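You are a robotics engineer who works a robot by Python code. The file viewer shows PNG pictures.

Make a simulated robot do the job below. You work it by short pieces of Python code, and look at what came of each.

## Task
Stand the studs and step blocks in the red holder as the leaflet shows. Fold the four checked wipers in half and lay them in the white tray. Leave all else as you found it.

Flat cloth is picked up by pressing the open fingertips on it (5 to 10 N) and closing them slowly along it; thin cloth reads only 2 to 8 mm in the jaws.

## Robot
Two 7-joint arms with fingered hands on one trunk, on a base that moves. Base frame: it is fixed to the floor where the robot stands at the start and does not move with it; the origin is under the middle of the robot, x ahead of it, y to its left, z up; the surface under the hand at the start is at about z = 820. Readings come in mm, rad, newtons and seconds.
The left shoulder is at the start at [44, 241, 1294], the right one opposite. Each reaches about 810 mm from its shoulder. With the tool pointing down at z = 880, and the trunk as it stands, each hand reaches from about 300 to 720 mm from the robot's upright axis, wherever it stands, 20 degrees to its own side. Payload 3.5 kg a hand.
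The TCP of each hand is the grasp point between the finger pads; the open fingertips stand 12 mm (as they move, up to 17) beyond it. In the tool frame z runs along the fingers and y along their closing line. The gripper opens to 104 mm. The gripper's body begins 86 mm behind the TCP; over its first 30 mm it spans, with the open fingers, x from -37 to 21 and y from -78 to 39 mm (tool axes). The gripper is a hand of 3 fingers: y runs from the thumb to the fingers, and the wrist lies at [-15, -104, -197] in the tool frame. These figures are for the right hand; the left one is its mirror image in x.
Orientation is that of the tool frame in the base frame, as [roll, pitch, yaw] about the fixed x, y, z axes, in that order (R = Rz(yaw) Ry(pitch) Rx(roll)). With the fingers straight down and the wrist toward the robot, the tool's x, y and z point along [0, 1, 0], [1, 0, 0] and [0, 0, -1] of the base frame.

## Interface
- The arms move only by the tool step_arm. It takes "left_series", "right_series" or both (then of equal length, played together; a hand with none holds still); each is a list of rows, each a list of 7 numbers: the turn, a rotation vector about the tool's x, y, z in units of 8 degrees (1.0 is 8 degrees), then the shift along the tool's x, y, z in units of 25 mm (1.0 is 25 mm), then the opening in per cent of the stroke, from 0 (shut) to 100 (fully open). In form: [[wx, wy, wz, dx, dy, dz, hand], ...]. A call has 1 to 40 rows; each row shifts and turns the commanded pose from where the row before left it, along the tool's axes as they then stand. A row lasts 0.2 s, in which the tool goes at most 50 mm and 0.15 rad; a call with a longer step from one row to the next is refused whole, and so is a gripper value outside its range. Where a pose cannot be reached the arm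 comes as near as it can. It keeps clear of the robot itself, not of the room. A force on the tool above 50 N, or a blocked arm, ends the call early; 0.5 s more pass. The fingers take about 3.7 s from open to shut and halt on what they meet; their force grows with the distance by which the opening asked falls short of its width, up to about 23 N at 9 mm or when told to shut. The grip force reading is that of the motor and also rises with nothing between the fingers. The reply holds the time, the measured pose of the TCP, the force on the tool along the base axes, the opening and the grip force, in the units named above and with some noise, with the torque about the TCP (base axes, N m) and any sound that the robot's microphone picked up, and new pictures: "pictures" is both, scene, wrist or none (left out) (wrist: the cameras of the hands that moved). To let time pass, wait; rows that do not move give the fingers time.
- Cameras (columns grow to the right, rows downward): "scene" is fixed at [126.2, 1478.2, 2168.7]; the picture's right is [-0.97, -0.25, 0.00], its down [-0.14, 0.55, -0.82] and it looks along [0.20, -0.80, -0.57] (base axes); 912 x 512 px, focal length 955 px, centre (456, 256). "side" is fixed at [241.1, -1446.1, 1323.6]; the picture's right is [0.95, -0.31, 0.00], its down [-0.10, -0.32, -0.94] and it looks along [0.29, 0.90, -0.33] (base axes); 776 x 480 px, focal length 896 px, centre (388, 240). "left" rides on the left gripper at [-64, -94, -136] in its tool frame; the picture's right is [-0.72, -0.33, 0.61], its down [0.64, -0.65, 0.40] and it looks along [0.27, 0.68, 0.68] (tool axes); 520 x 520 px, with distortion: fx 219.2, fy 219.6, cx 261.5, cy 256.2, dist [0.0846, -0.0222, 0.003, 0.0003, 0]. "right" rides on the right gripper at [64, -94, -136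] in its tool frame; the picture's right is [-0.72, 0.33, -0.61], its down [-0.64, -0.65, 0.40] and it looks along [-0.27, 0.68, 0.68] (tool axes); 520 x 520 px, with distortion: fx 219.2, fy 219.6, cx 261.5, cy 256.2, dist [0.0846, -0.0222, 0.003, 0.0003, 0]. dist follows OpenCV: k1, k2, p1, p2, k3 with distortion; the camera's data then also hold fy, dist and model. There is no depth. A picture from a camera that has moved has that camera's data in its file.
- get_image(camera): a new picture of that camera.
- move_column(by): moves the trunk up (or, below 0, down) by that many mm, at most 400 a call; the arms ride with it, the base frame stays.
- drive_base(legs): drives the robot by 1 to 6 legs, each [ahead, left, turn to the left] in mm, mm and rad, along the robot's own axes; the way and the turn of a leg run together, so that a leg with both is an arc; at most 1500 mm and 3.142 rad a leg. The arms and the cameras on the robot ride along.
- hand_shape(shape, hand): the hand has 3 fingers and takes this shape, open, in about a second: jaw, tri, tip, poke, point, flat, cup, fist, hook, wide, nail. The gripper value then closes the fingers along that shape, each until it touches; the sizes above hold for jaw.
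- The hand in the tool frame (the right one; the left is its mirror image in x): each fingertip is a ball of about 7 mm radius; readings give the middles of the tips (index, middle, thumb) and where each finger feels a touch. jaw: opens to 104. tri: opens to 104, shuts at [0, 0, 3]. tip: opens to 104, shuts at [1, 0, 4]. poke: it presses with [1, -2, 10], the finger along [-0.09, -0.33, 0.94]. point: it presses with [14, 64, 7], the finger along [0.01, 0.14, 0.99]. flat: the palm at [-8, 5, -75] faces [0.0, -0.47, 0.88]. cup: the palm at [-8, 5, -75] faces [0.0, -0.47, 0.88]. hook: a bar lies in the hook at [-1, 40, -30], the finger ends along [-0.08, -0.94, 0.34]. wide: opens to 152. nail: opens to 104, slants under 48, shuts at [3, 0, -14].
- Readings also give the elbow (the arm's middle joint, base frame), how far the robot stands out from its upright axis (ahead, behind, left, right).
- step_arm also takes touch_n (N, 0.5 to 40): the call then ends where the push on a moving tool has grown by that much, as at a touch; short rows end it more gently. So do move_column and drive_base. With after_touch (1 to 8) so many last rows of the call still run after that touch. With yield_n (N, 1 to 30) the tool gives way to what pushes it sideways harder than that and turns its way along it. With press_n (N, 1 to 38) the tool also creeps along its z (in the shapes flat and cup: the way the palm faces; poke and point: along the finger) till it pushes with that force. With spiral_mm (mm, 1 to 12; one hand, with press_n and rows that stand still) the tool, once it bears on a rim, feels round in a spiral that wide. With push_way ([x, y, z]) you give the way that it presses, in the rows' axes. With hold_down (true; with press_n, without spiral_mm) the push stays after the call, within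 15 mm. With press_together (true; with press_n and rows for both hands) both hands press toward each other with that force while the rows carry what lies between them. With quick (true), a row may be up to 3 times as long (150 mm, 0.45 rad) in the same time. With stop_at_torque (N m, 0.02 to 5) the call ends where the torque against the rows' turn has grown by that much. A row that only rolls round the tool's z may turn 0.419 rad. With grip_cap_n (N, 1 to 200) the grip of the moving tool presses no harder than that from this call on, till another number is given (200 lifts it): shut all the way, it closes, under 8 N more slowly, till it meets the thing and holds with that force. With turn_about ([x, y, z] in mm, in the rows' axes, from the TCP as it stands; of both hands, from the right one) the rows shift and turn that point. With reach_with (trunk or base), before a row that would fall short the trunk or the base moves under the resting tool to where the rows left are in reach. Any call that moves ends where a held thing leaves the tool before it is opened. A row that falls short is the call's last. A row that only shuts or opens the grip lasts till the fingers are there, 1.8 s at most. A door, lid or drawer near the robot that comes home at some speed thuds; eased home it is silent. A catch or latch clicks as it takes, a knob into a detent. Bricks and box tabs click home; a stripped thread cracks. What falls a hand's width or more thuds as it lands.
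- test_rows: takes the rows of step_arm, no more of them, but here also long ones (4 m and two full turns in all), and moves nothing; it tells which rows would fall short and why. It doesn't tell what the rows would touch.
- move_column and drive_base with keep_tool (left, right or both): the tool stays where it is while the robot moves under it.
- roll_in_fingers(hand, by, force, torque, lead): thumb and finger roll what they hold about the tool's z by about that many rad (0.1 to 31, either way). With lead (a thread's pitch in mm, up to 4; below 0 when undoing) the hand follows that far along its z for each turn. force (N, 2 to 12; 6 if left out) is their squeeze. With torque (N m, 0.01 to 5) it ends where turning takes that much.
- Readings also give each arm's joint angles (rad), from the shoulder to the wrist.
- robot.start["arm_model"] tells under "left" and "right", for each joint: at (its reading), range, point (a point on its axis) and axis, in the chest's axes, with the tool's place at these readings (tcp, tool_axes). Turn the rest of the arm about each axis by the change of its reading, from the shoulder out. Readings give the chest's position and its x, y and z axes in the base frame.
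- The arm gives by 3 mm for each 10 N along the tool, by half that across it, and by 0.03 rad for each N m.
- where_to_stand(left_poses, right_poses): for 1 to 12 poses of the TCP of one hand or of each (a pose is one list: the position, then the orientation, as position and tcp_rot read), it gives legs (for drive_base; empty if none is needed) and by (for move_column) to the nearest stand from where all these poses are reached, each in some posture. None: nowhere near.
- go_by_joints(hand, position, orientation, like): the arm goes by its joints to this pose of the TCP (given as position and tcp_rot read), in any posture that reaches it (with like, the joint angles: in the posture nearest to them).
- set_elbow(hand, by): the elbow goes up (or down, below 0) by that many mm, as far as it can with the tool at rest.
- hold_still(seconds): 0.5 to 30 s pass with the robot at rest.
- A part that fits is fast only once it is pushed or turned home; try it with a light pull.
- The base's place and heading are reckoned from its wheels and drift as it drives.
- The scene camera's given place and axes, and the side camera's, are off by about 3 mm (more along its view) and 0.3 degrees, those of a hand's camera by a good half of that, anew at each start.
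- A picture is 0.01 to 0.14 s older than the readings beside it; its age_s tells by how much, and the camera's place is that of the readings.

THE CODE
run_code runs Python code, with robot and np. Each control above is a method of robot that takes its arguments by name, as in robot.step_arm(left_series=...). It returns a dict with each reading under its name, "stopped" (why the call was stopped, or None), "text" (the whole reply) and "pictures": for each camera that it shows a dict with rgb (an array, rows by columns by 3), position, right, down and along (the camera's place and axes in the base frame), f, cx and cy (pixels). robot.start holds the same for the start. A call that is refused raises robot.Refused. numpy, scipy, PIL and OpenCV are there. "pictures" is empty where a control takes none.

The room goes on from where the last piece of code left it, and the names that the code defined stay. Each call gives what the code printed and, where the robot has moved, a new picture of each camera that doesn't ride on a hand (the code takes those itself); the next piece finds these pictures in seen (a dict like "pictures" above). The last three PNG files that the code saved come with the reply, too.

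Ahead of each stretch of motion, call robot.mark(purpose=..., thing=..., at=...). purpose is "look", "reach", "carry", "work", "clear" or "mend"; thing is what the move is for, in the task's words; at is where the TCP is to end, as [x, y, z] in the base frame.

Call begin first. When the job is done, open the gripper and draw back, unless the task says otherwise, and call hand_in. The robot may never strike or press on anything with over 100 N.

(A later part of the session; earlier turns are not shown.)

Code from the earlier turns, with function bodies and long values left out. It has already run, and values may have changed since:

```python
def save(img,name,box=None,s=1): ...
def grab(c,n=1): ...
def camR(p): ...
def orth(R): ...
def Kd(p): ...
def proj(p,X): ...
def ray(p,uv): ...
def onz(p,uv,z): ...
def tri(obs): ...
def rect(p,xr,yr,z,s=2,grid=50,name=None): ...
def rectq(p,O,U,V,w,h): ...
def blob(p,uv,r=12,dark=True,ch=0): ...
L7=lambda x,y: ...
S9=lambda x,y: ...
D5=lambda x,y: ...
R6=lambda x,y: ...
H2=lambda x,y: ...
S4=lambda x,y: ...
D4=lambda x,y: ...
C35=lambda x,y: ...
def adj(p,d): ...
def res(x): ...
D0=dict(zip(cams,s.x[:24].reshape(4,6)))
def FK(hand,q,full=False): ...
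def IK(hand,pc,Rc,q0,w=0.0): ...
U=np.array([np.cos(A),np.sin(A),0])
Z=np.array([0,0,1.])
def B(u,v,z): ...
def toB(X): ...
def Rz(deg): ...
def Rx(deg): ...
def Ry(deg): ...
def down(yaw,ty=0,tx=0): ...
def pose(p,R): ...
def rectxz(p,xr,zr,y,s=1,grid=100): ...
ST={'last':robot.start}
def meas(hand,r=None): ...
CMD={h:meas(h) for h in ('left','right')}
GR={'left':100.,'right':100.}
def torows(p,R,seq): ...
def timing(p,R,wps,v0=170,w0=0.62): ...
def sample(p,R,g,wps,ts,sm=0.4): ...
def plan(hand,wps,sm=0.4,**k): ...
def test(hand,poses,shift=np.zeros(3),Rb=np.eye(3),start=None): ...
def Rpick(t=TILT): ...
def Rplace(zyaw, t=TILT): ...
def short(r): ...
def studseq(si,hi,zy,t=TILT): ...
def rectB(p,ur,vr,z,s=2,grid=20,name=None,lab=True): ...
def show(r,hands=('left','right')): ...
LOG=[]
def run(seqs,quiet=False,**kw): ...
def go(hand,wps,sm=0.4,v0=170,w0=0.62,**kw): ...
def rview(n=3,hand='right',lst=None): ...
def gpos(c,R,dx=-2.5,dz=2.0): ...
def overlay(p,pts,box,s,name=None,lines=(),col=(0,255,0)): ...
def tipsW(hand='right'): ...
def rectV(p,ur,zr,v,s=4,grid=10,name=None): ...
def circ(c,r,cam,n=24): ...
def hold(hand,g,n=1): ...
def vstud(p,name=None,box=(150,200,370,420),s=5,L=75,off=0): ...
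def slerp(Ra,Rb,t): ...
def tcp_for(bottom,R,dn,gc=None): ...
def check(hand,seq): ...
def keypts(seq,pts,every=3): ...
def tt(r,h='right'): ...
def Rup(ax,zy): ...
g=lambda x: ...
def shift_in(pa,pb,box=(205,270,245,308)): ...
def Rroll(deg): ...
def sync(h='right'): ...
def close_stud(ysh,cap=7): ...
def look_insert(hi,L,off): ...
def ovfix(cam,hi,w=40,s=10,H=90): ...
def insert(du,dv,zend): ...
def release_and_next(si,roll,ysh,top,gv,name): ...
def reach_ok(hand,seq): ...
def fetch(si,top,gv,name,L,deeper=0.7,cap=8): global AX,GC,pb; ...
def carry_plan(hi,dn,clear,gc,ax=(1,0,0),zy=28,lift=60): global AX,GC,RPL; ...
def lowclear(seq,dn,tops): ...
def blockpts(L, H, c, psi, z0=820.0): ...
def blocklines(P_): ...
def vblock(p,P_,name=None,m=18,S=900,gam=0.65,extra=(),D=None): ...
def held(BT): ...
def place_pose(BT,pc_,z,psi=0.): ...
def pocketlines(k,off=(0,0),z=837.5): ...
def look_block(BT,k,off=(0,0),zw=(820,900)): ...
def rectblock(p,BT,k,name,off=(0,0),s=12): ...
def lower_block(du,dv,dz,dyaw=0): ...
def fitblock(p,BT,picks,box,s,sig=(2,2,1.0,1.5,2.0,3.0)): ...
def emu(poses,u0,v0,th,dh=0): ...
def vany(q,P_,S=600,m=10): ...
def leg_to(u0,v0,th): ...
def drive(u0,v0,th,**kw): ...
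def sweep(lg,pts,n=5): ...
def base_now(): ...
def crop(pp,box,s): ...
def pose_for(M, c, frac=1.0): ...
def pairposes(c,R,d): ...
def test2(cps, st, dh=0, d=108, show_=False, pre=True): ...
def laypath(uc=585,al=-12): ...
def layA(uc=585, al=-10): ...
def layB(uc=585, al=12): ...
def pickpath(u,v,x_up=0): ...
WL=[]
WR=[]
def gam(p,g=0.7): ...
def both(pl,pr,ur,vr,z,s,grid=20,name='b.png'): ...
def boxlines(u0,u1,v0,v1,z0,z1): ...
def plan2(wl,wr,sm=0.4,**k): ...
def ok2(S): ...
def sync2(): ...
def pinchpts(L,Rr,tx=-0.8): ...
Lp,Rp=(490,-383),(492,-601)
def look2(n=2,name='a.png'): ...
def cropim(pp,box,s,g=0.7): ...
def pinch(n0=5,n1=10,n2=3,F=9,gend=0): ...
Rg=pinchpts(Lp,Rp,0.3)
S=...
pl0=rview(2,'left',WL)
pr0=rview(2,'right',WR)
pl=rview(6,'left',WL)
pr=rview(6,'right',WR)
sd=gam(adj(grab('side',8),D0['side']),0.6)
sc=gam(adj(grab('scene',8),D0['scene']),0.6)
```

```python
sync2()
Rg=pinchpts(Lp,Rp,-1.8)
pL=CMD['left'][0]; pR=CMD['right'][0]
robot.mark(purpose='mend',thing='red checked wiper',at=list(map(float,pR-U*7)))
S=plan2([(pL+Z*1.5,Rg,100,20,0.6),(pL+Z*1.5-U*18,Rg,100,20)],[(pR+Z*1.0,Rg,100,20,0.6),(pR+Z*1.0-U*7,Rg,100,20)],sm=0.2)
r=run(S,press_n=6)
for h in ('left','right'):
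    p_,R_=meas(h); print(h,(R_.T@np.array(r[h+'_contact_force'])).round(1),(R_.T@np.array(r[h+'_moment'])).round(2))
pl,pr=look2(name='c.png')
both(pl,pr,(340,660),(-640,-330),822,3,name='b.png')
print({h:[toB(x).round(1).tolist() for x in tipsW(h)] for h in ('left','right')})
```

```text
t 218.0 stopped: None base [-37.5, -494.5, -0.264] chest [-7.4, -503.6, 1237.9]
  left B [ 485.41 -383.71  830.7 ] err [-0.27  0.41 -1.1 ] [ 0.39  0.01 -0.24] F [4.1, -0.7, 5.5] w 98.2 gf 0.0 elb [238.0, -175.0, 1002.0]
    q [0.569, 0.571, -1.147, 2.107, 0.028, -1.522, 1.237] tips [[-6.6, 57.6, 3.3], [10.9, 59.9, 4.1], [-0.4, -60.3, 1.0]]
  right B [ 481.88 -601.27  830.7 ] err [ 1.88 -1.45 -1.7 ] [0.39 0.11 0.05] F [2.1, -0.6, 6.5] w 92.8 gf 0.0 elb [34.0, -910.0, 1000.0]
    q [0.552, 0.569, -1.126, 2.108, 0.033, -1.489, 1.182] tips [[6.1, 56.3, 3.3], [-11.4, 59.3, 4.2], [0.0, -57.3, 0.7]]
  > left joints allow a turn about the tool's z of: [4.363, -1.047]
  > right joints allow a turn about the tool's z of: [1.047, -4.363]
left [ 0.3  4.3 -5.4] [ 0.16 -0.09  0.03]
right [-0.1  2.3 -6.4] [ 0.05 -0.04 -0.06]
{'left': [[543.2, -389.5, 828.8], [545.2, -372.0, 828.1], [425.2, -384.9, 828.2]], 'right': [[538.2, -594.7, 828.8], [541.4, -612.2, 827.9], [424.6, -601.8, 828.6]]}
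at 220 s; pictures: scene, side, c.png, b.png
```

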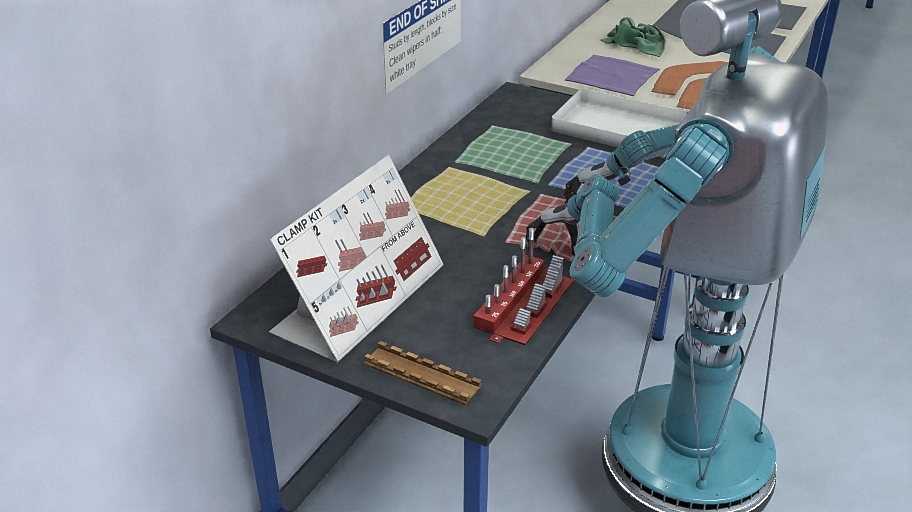

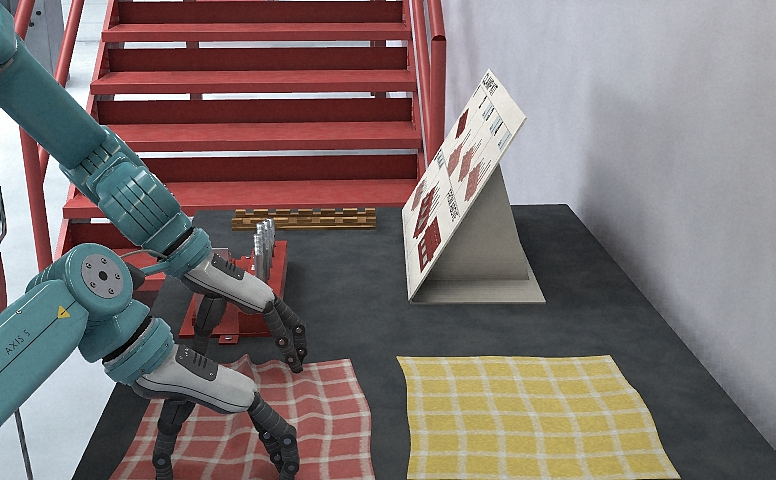

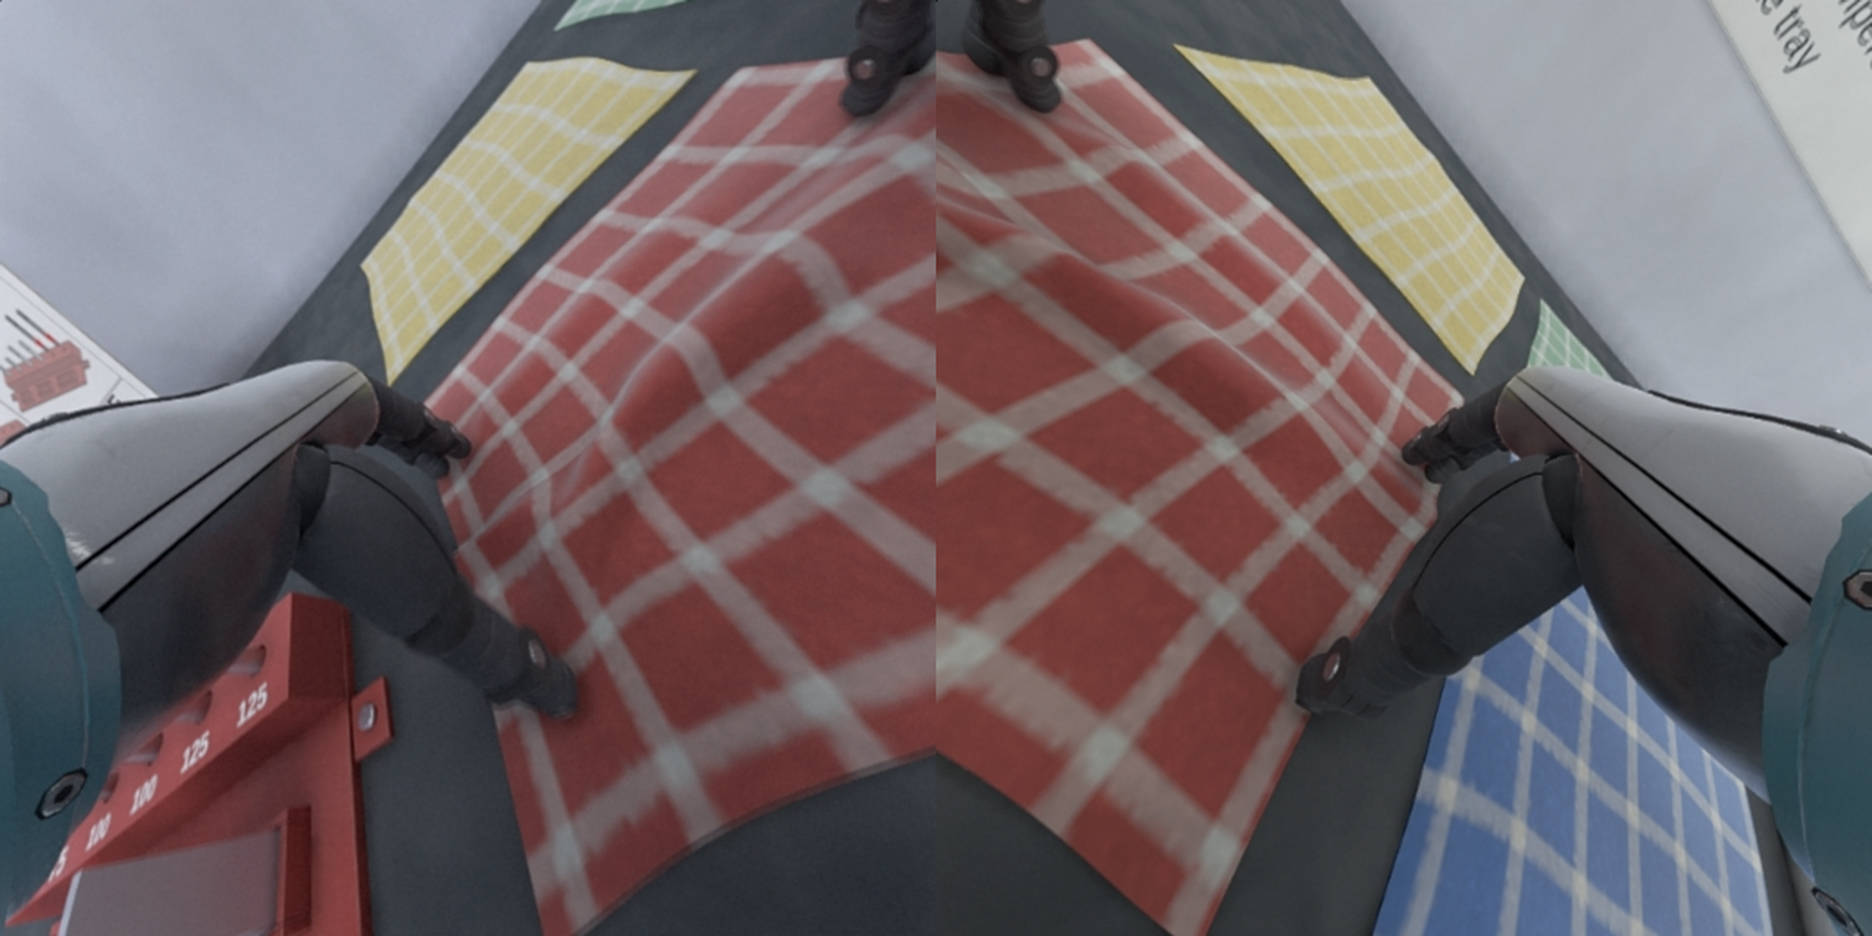

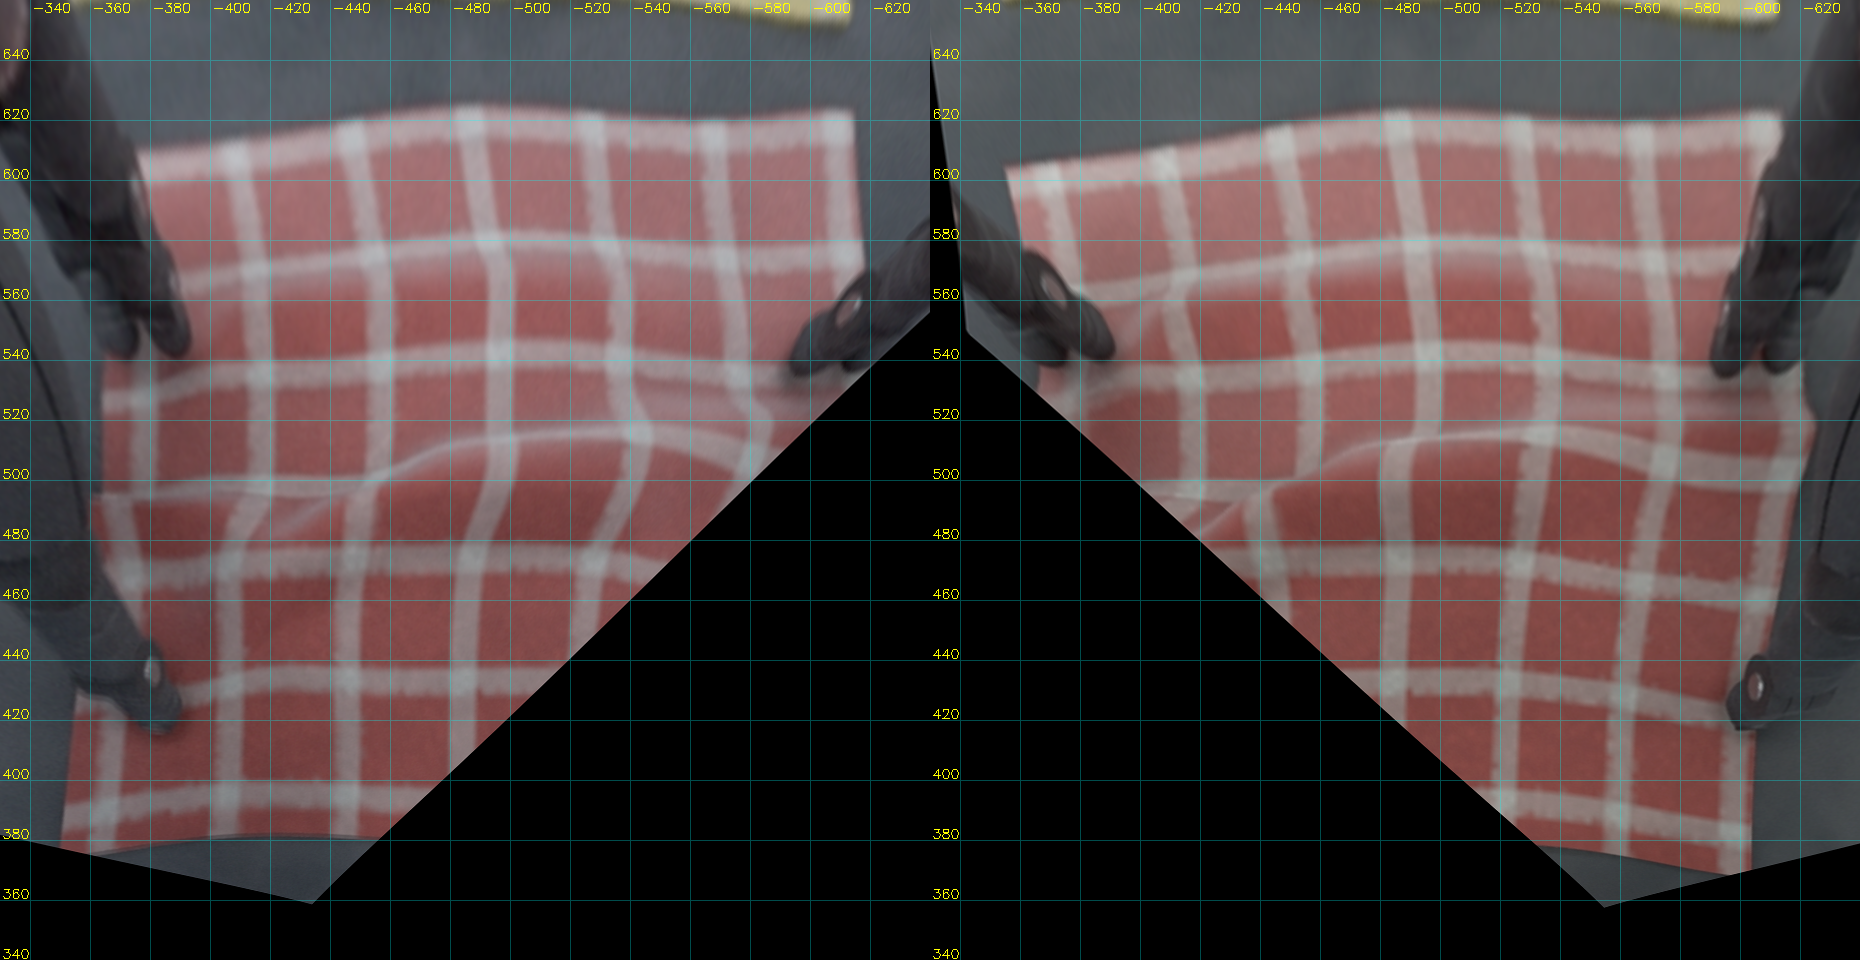

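```python
sync2(); GR['left']=97; GR['right']=93
pL=CMD['left'][0]; pR=CMD['right'][0]
Rg=pinchpts(Lp,Rp,-0.4)
robot.mark(purpose='work',thing='red checked wiper',at=list(map(float,pR+U*3)))
S=plan2([(pL+U*3,Rg,70,20,1.8)],[(pR+U*3,Rg,64,20,1.8)],sm=0.0001)
print(len(S['left']),[round(s[2],1) for s in S['left']])
r=run(S,press_n=7)
def fm():
    r=ST['last']
    for h in ('left','right'):
        p_,R_=meas(h); print(h,'F',(R_.T@np.array(r[h+'_contact_force'])).round(1),'M',(R_.T@np.array(r[h+'_moment'])).round(2),'tilt',np.degrees(np.arcsin(-R_[2,1])).round(2),[toB(x).round(1).tolist() for x in tipsW(h)])
fm()
pl,pr=look2(name='c.png')
both(pl,pr,(340,660),(-640,-330),822,3,name='b.png')
sd=grab('side',3); save(gam(sd),'a.png',(100,320,400,480),6)
```

```text
10 [np.float64(94.3), np.float64(91.6), np.float64(88.9), np.float64(86.2), np.float64(83.5), np.float64(80.8), np.float64(78.1), np.float64(75.4), np.float64(72.7), 70]
t 223.7 stopped: None base [-37.5, -494.5, -0.264] chest [-7.9, -503.5, 1237.9]
  left B [ 485.67 -383.54  832.2 ] err [-2.61  0.85  1.5 ] [ 0.08  0.4  -0.01] F [0.0, 0.0, 2.7] w 69.4 gf 0.1 elb [241.0, -177.0, 1003.0]
    q [0.581, 0.565, -1.14, 2.103, 0.058, -1.534, 1.22] tips [[-6.3, 44.2, 3.5], [10.4, 41.6, 3.7], [0.1, -41.8, 3.6]]
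  right B [ 482.15 -601.1   832.3 ] err [-2.61  0.85  1.6 ] [-0.21 -0.29 -0.13] F [-0.6, -0.2, 2.5] w 73.9 gf 3.3 elb [38.0, -909.0, 1000.0]
    q [0.562, 0.562, -1.121, 2.105, 0.056, -1.504, 1.166] tips [[5.9, 42.9, 4.4], [-10.8, 43.0, 4.2], [0.3, -48.1, 3.0]]
  > left joints allow a turn about the tool's z of: [4.363, -0.698]
  > right joints allow a turn about the tool's z of: [1.047, -4.363]
left F [ 0.   0.  -2.7] M [ 0.01 -0.   -0.01] tilt -0.32 [[529.9, -389.4, 828.9], [527.2, -372.7, 828.8], [443.9, -383.8, 828.4]]
right F [-0.3 -0.5 -2.5] M [-0.06  0.   -0.02] tilt -0.61 [[525.0, -594.7, 828.3], [525.3, -611.4, 828.6], [434.1, -601.4, 828.8]]
at 225 s; pictures: scene, side, c.png, b.png, a.png
```

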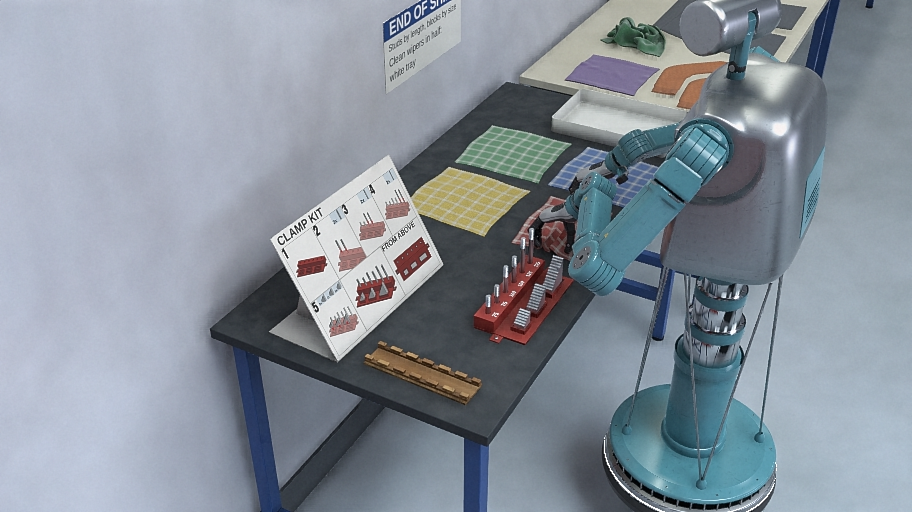

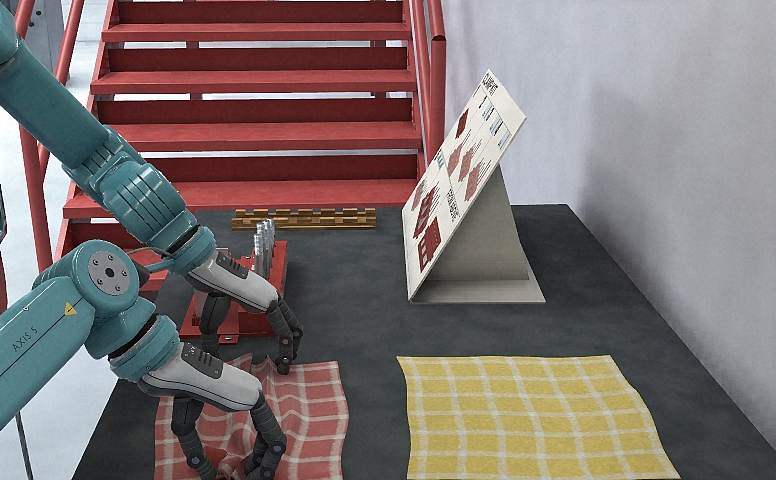

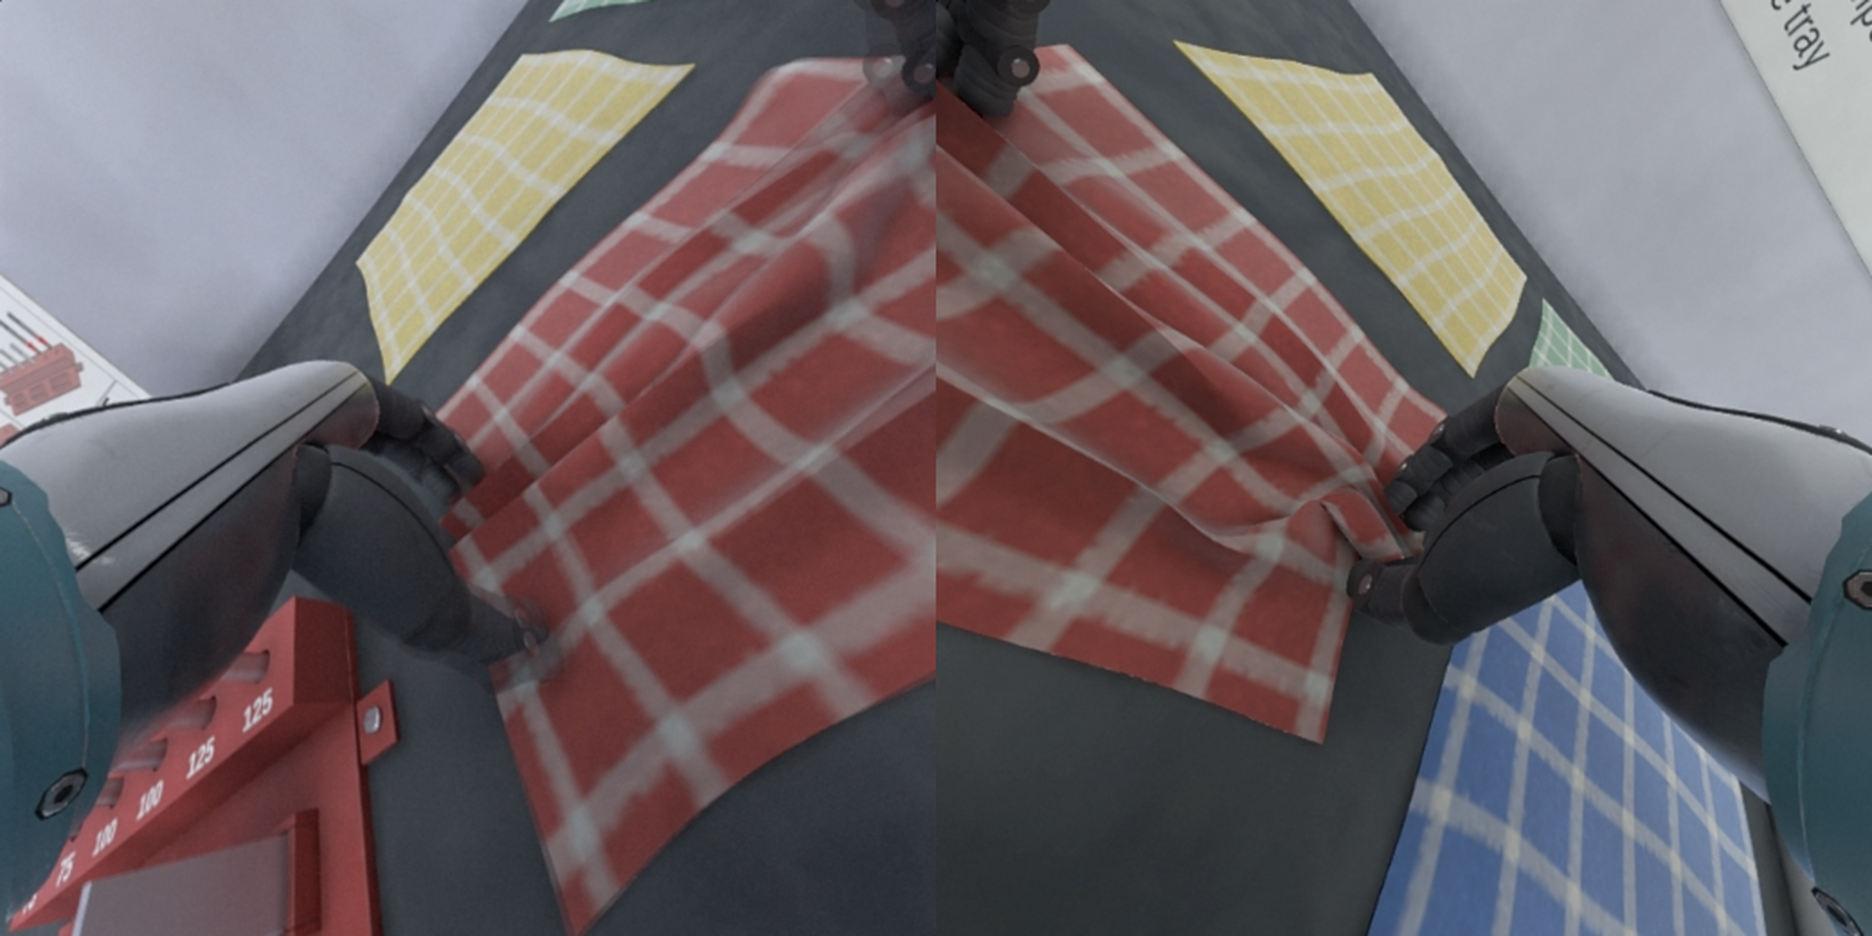

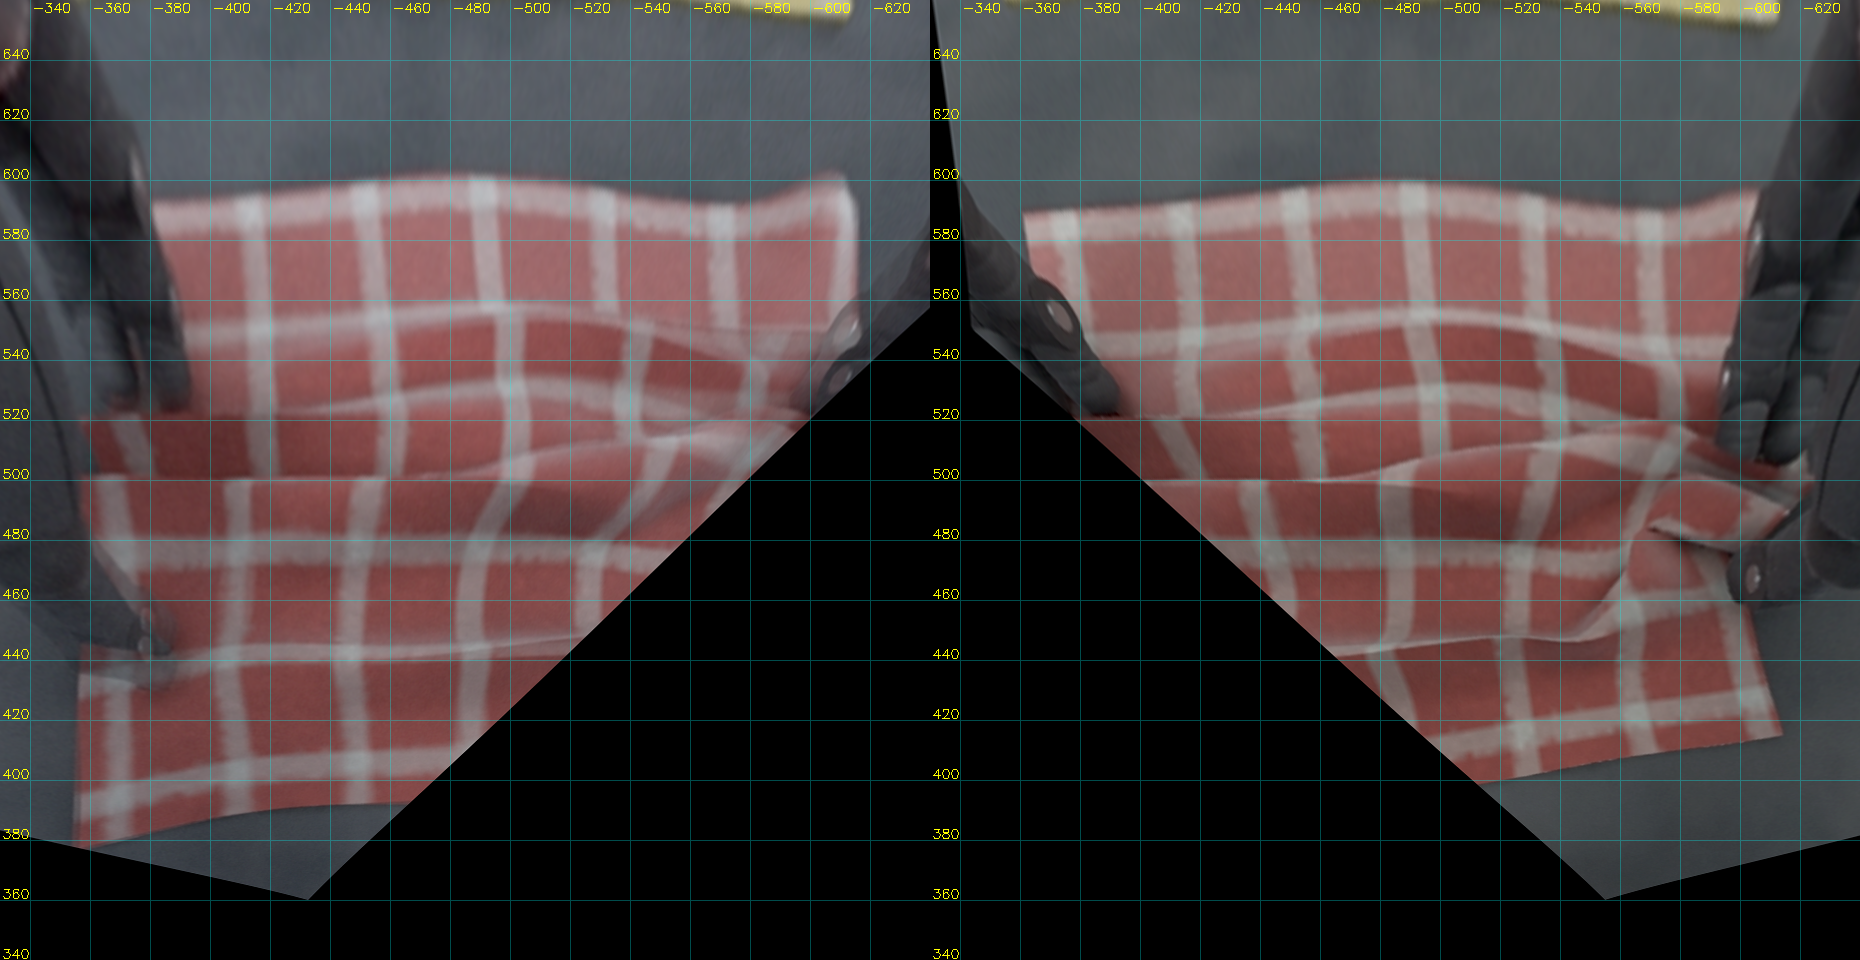

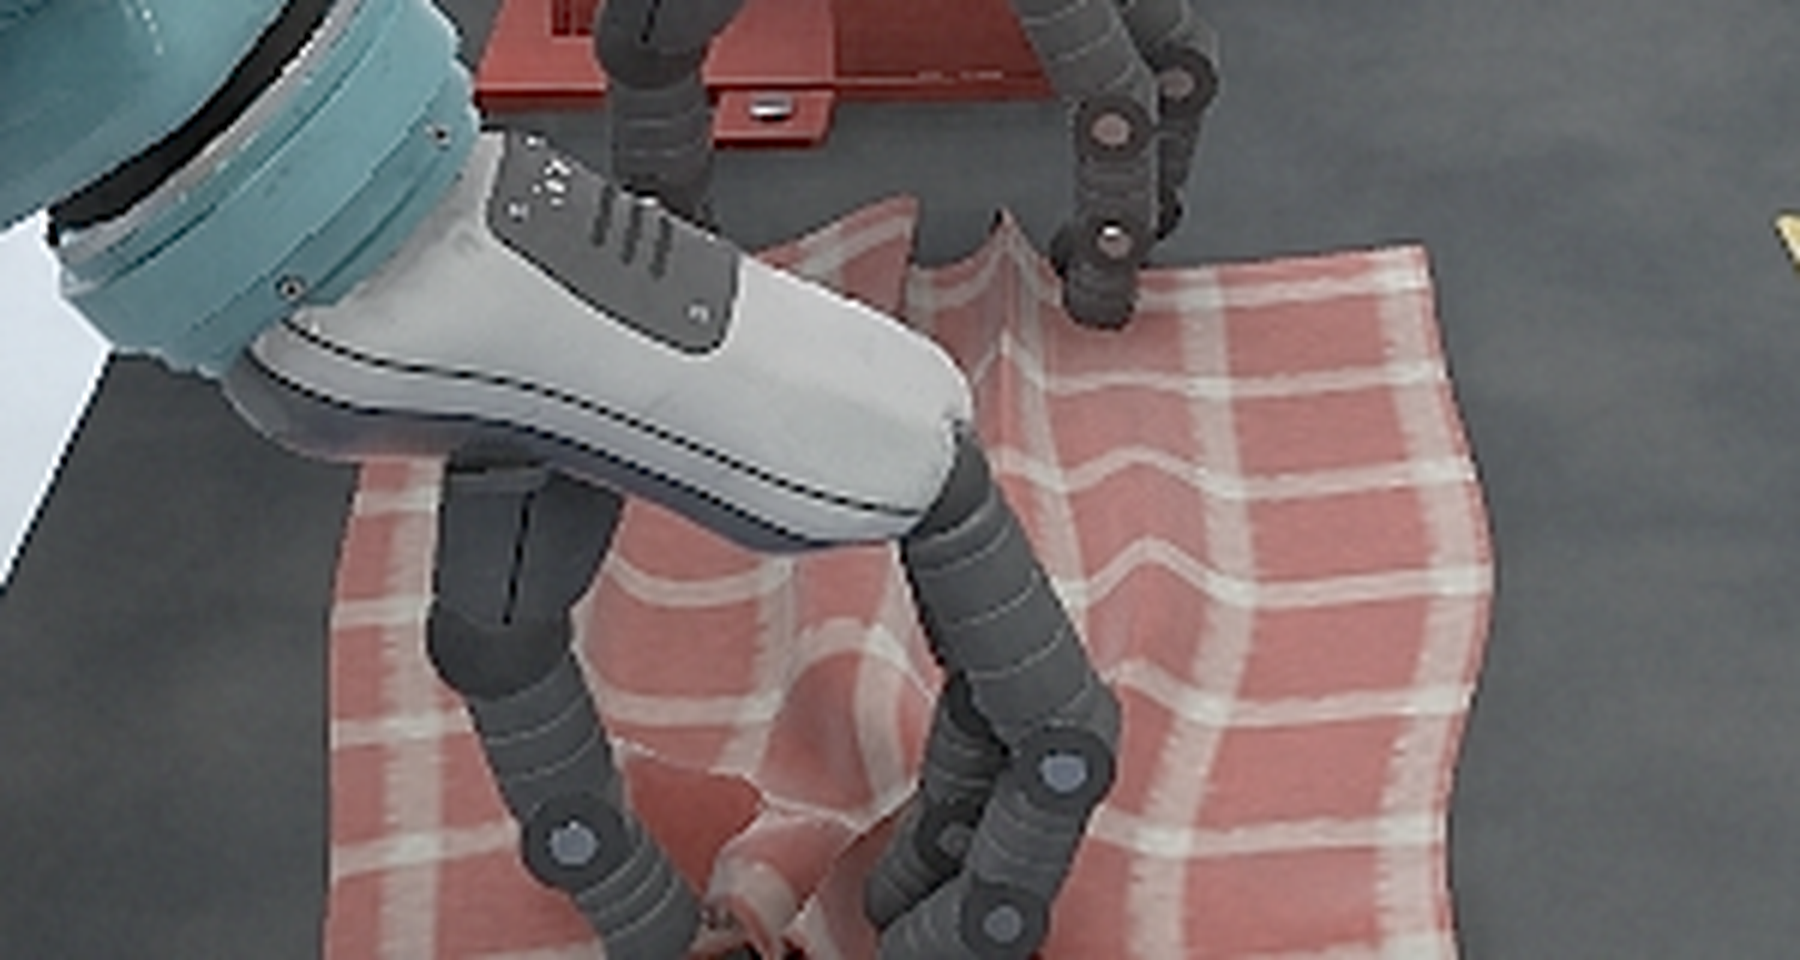

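```python
r=robot.hold_still(seconds=0.5); ST['last']=r; LOG.append(r); sync2(); show(r); fm()
pl,pr=look2(3,name='c.png')
both(pl,pr,(340,660),(-640,-330),822,3,name='b.png')
save(np.hstack([cropim(pl,(225,235,345,385),7,0.6),cropim(pr,(185,235,305,385),7,0.6)]),'a.png')
```

```text
t 225.4 stopped: None base [-37.5, -494.5, -0.264] chest [-7.6, -503.5, 1237.9]
  left B [ 486.45 -383.75  832.4 ] err [0. 0. 0.] [0. 0. 0.] F [1.2, -0.2, 3.8] w 62.4 gf 0.6 elb [241.0, -178.0, 1003.0]
    q [0.581, 0.564, -1.138, 2.101, 0.059, -1.536, 1.218] tips [[-6.1, 40.0, 4.0], [10.8, 35.9, 4.3], [0.5, -38.7, 3.4]]
  right B [ 483.46 -600.97  832.6 ] err [0. 0. 0.] [0. 0. 0.] F [2.3, 0.1, 3.9] w 30.1 gf 1.2 elb [38.0, -909.0, 1000.0]
    q [0.562, 0.562, -1.115, 2.103, 0.063, -1.499, 1.164] tips [[3.9, 22.0, 2.9], [-11.1, 23.2, 3.8], [0.0, -18.9, 3.3]]
left F [ 0.1  1.2 -3.8] M [ 0.09 -0.05  0.03] tilt -0.21 [[526.5, -389.5, 828.5], [522.3, -372.6, 828.3], [447.8, -383.6, 828.9]]
right F [ 0.6  2.2 -3.9] M [-0.07 -0.03  0.01] tilt -0.38 [[505.4, -596.8, 829.8], [506.8, -611.8, 829.0], [464.6, -601.2, 829.2]]
at 225 s; pictures: scene, side, c.png, b.png, a.png
```

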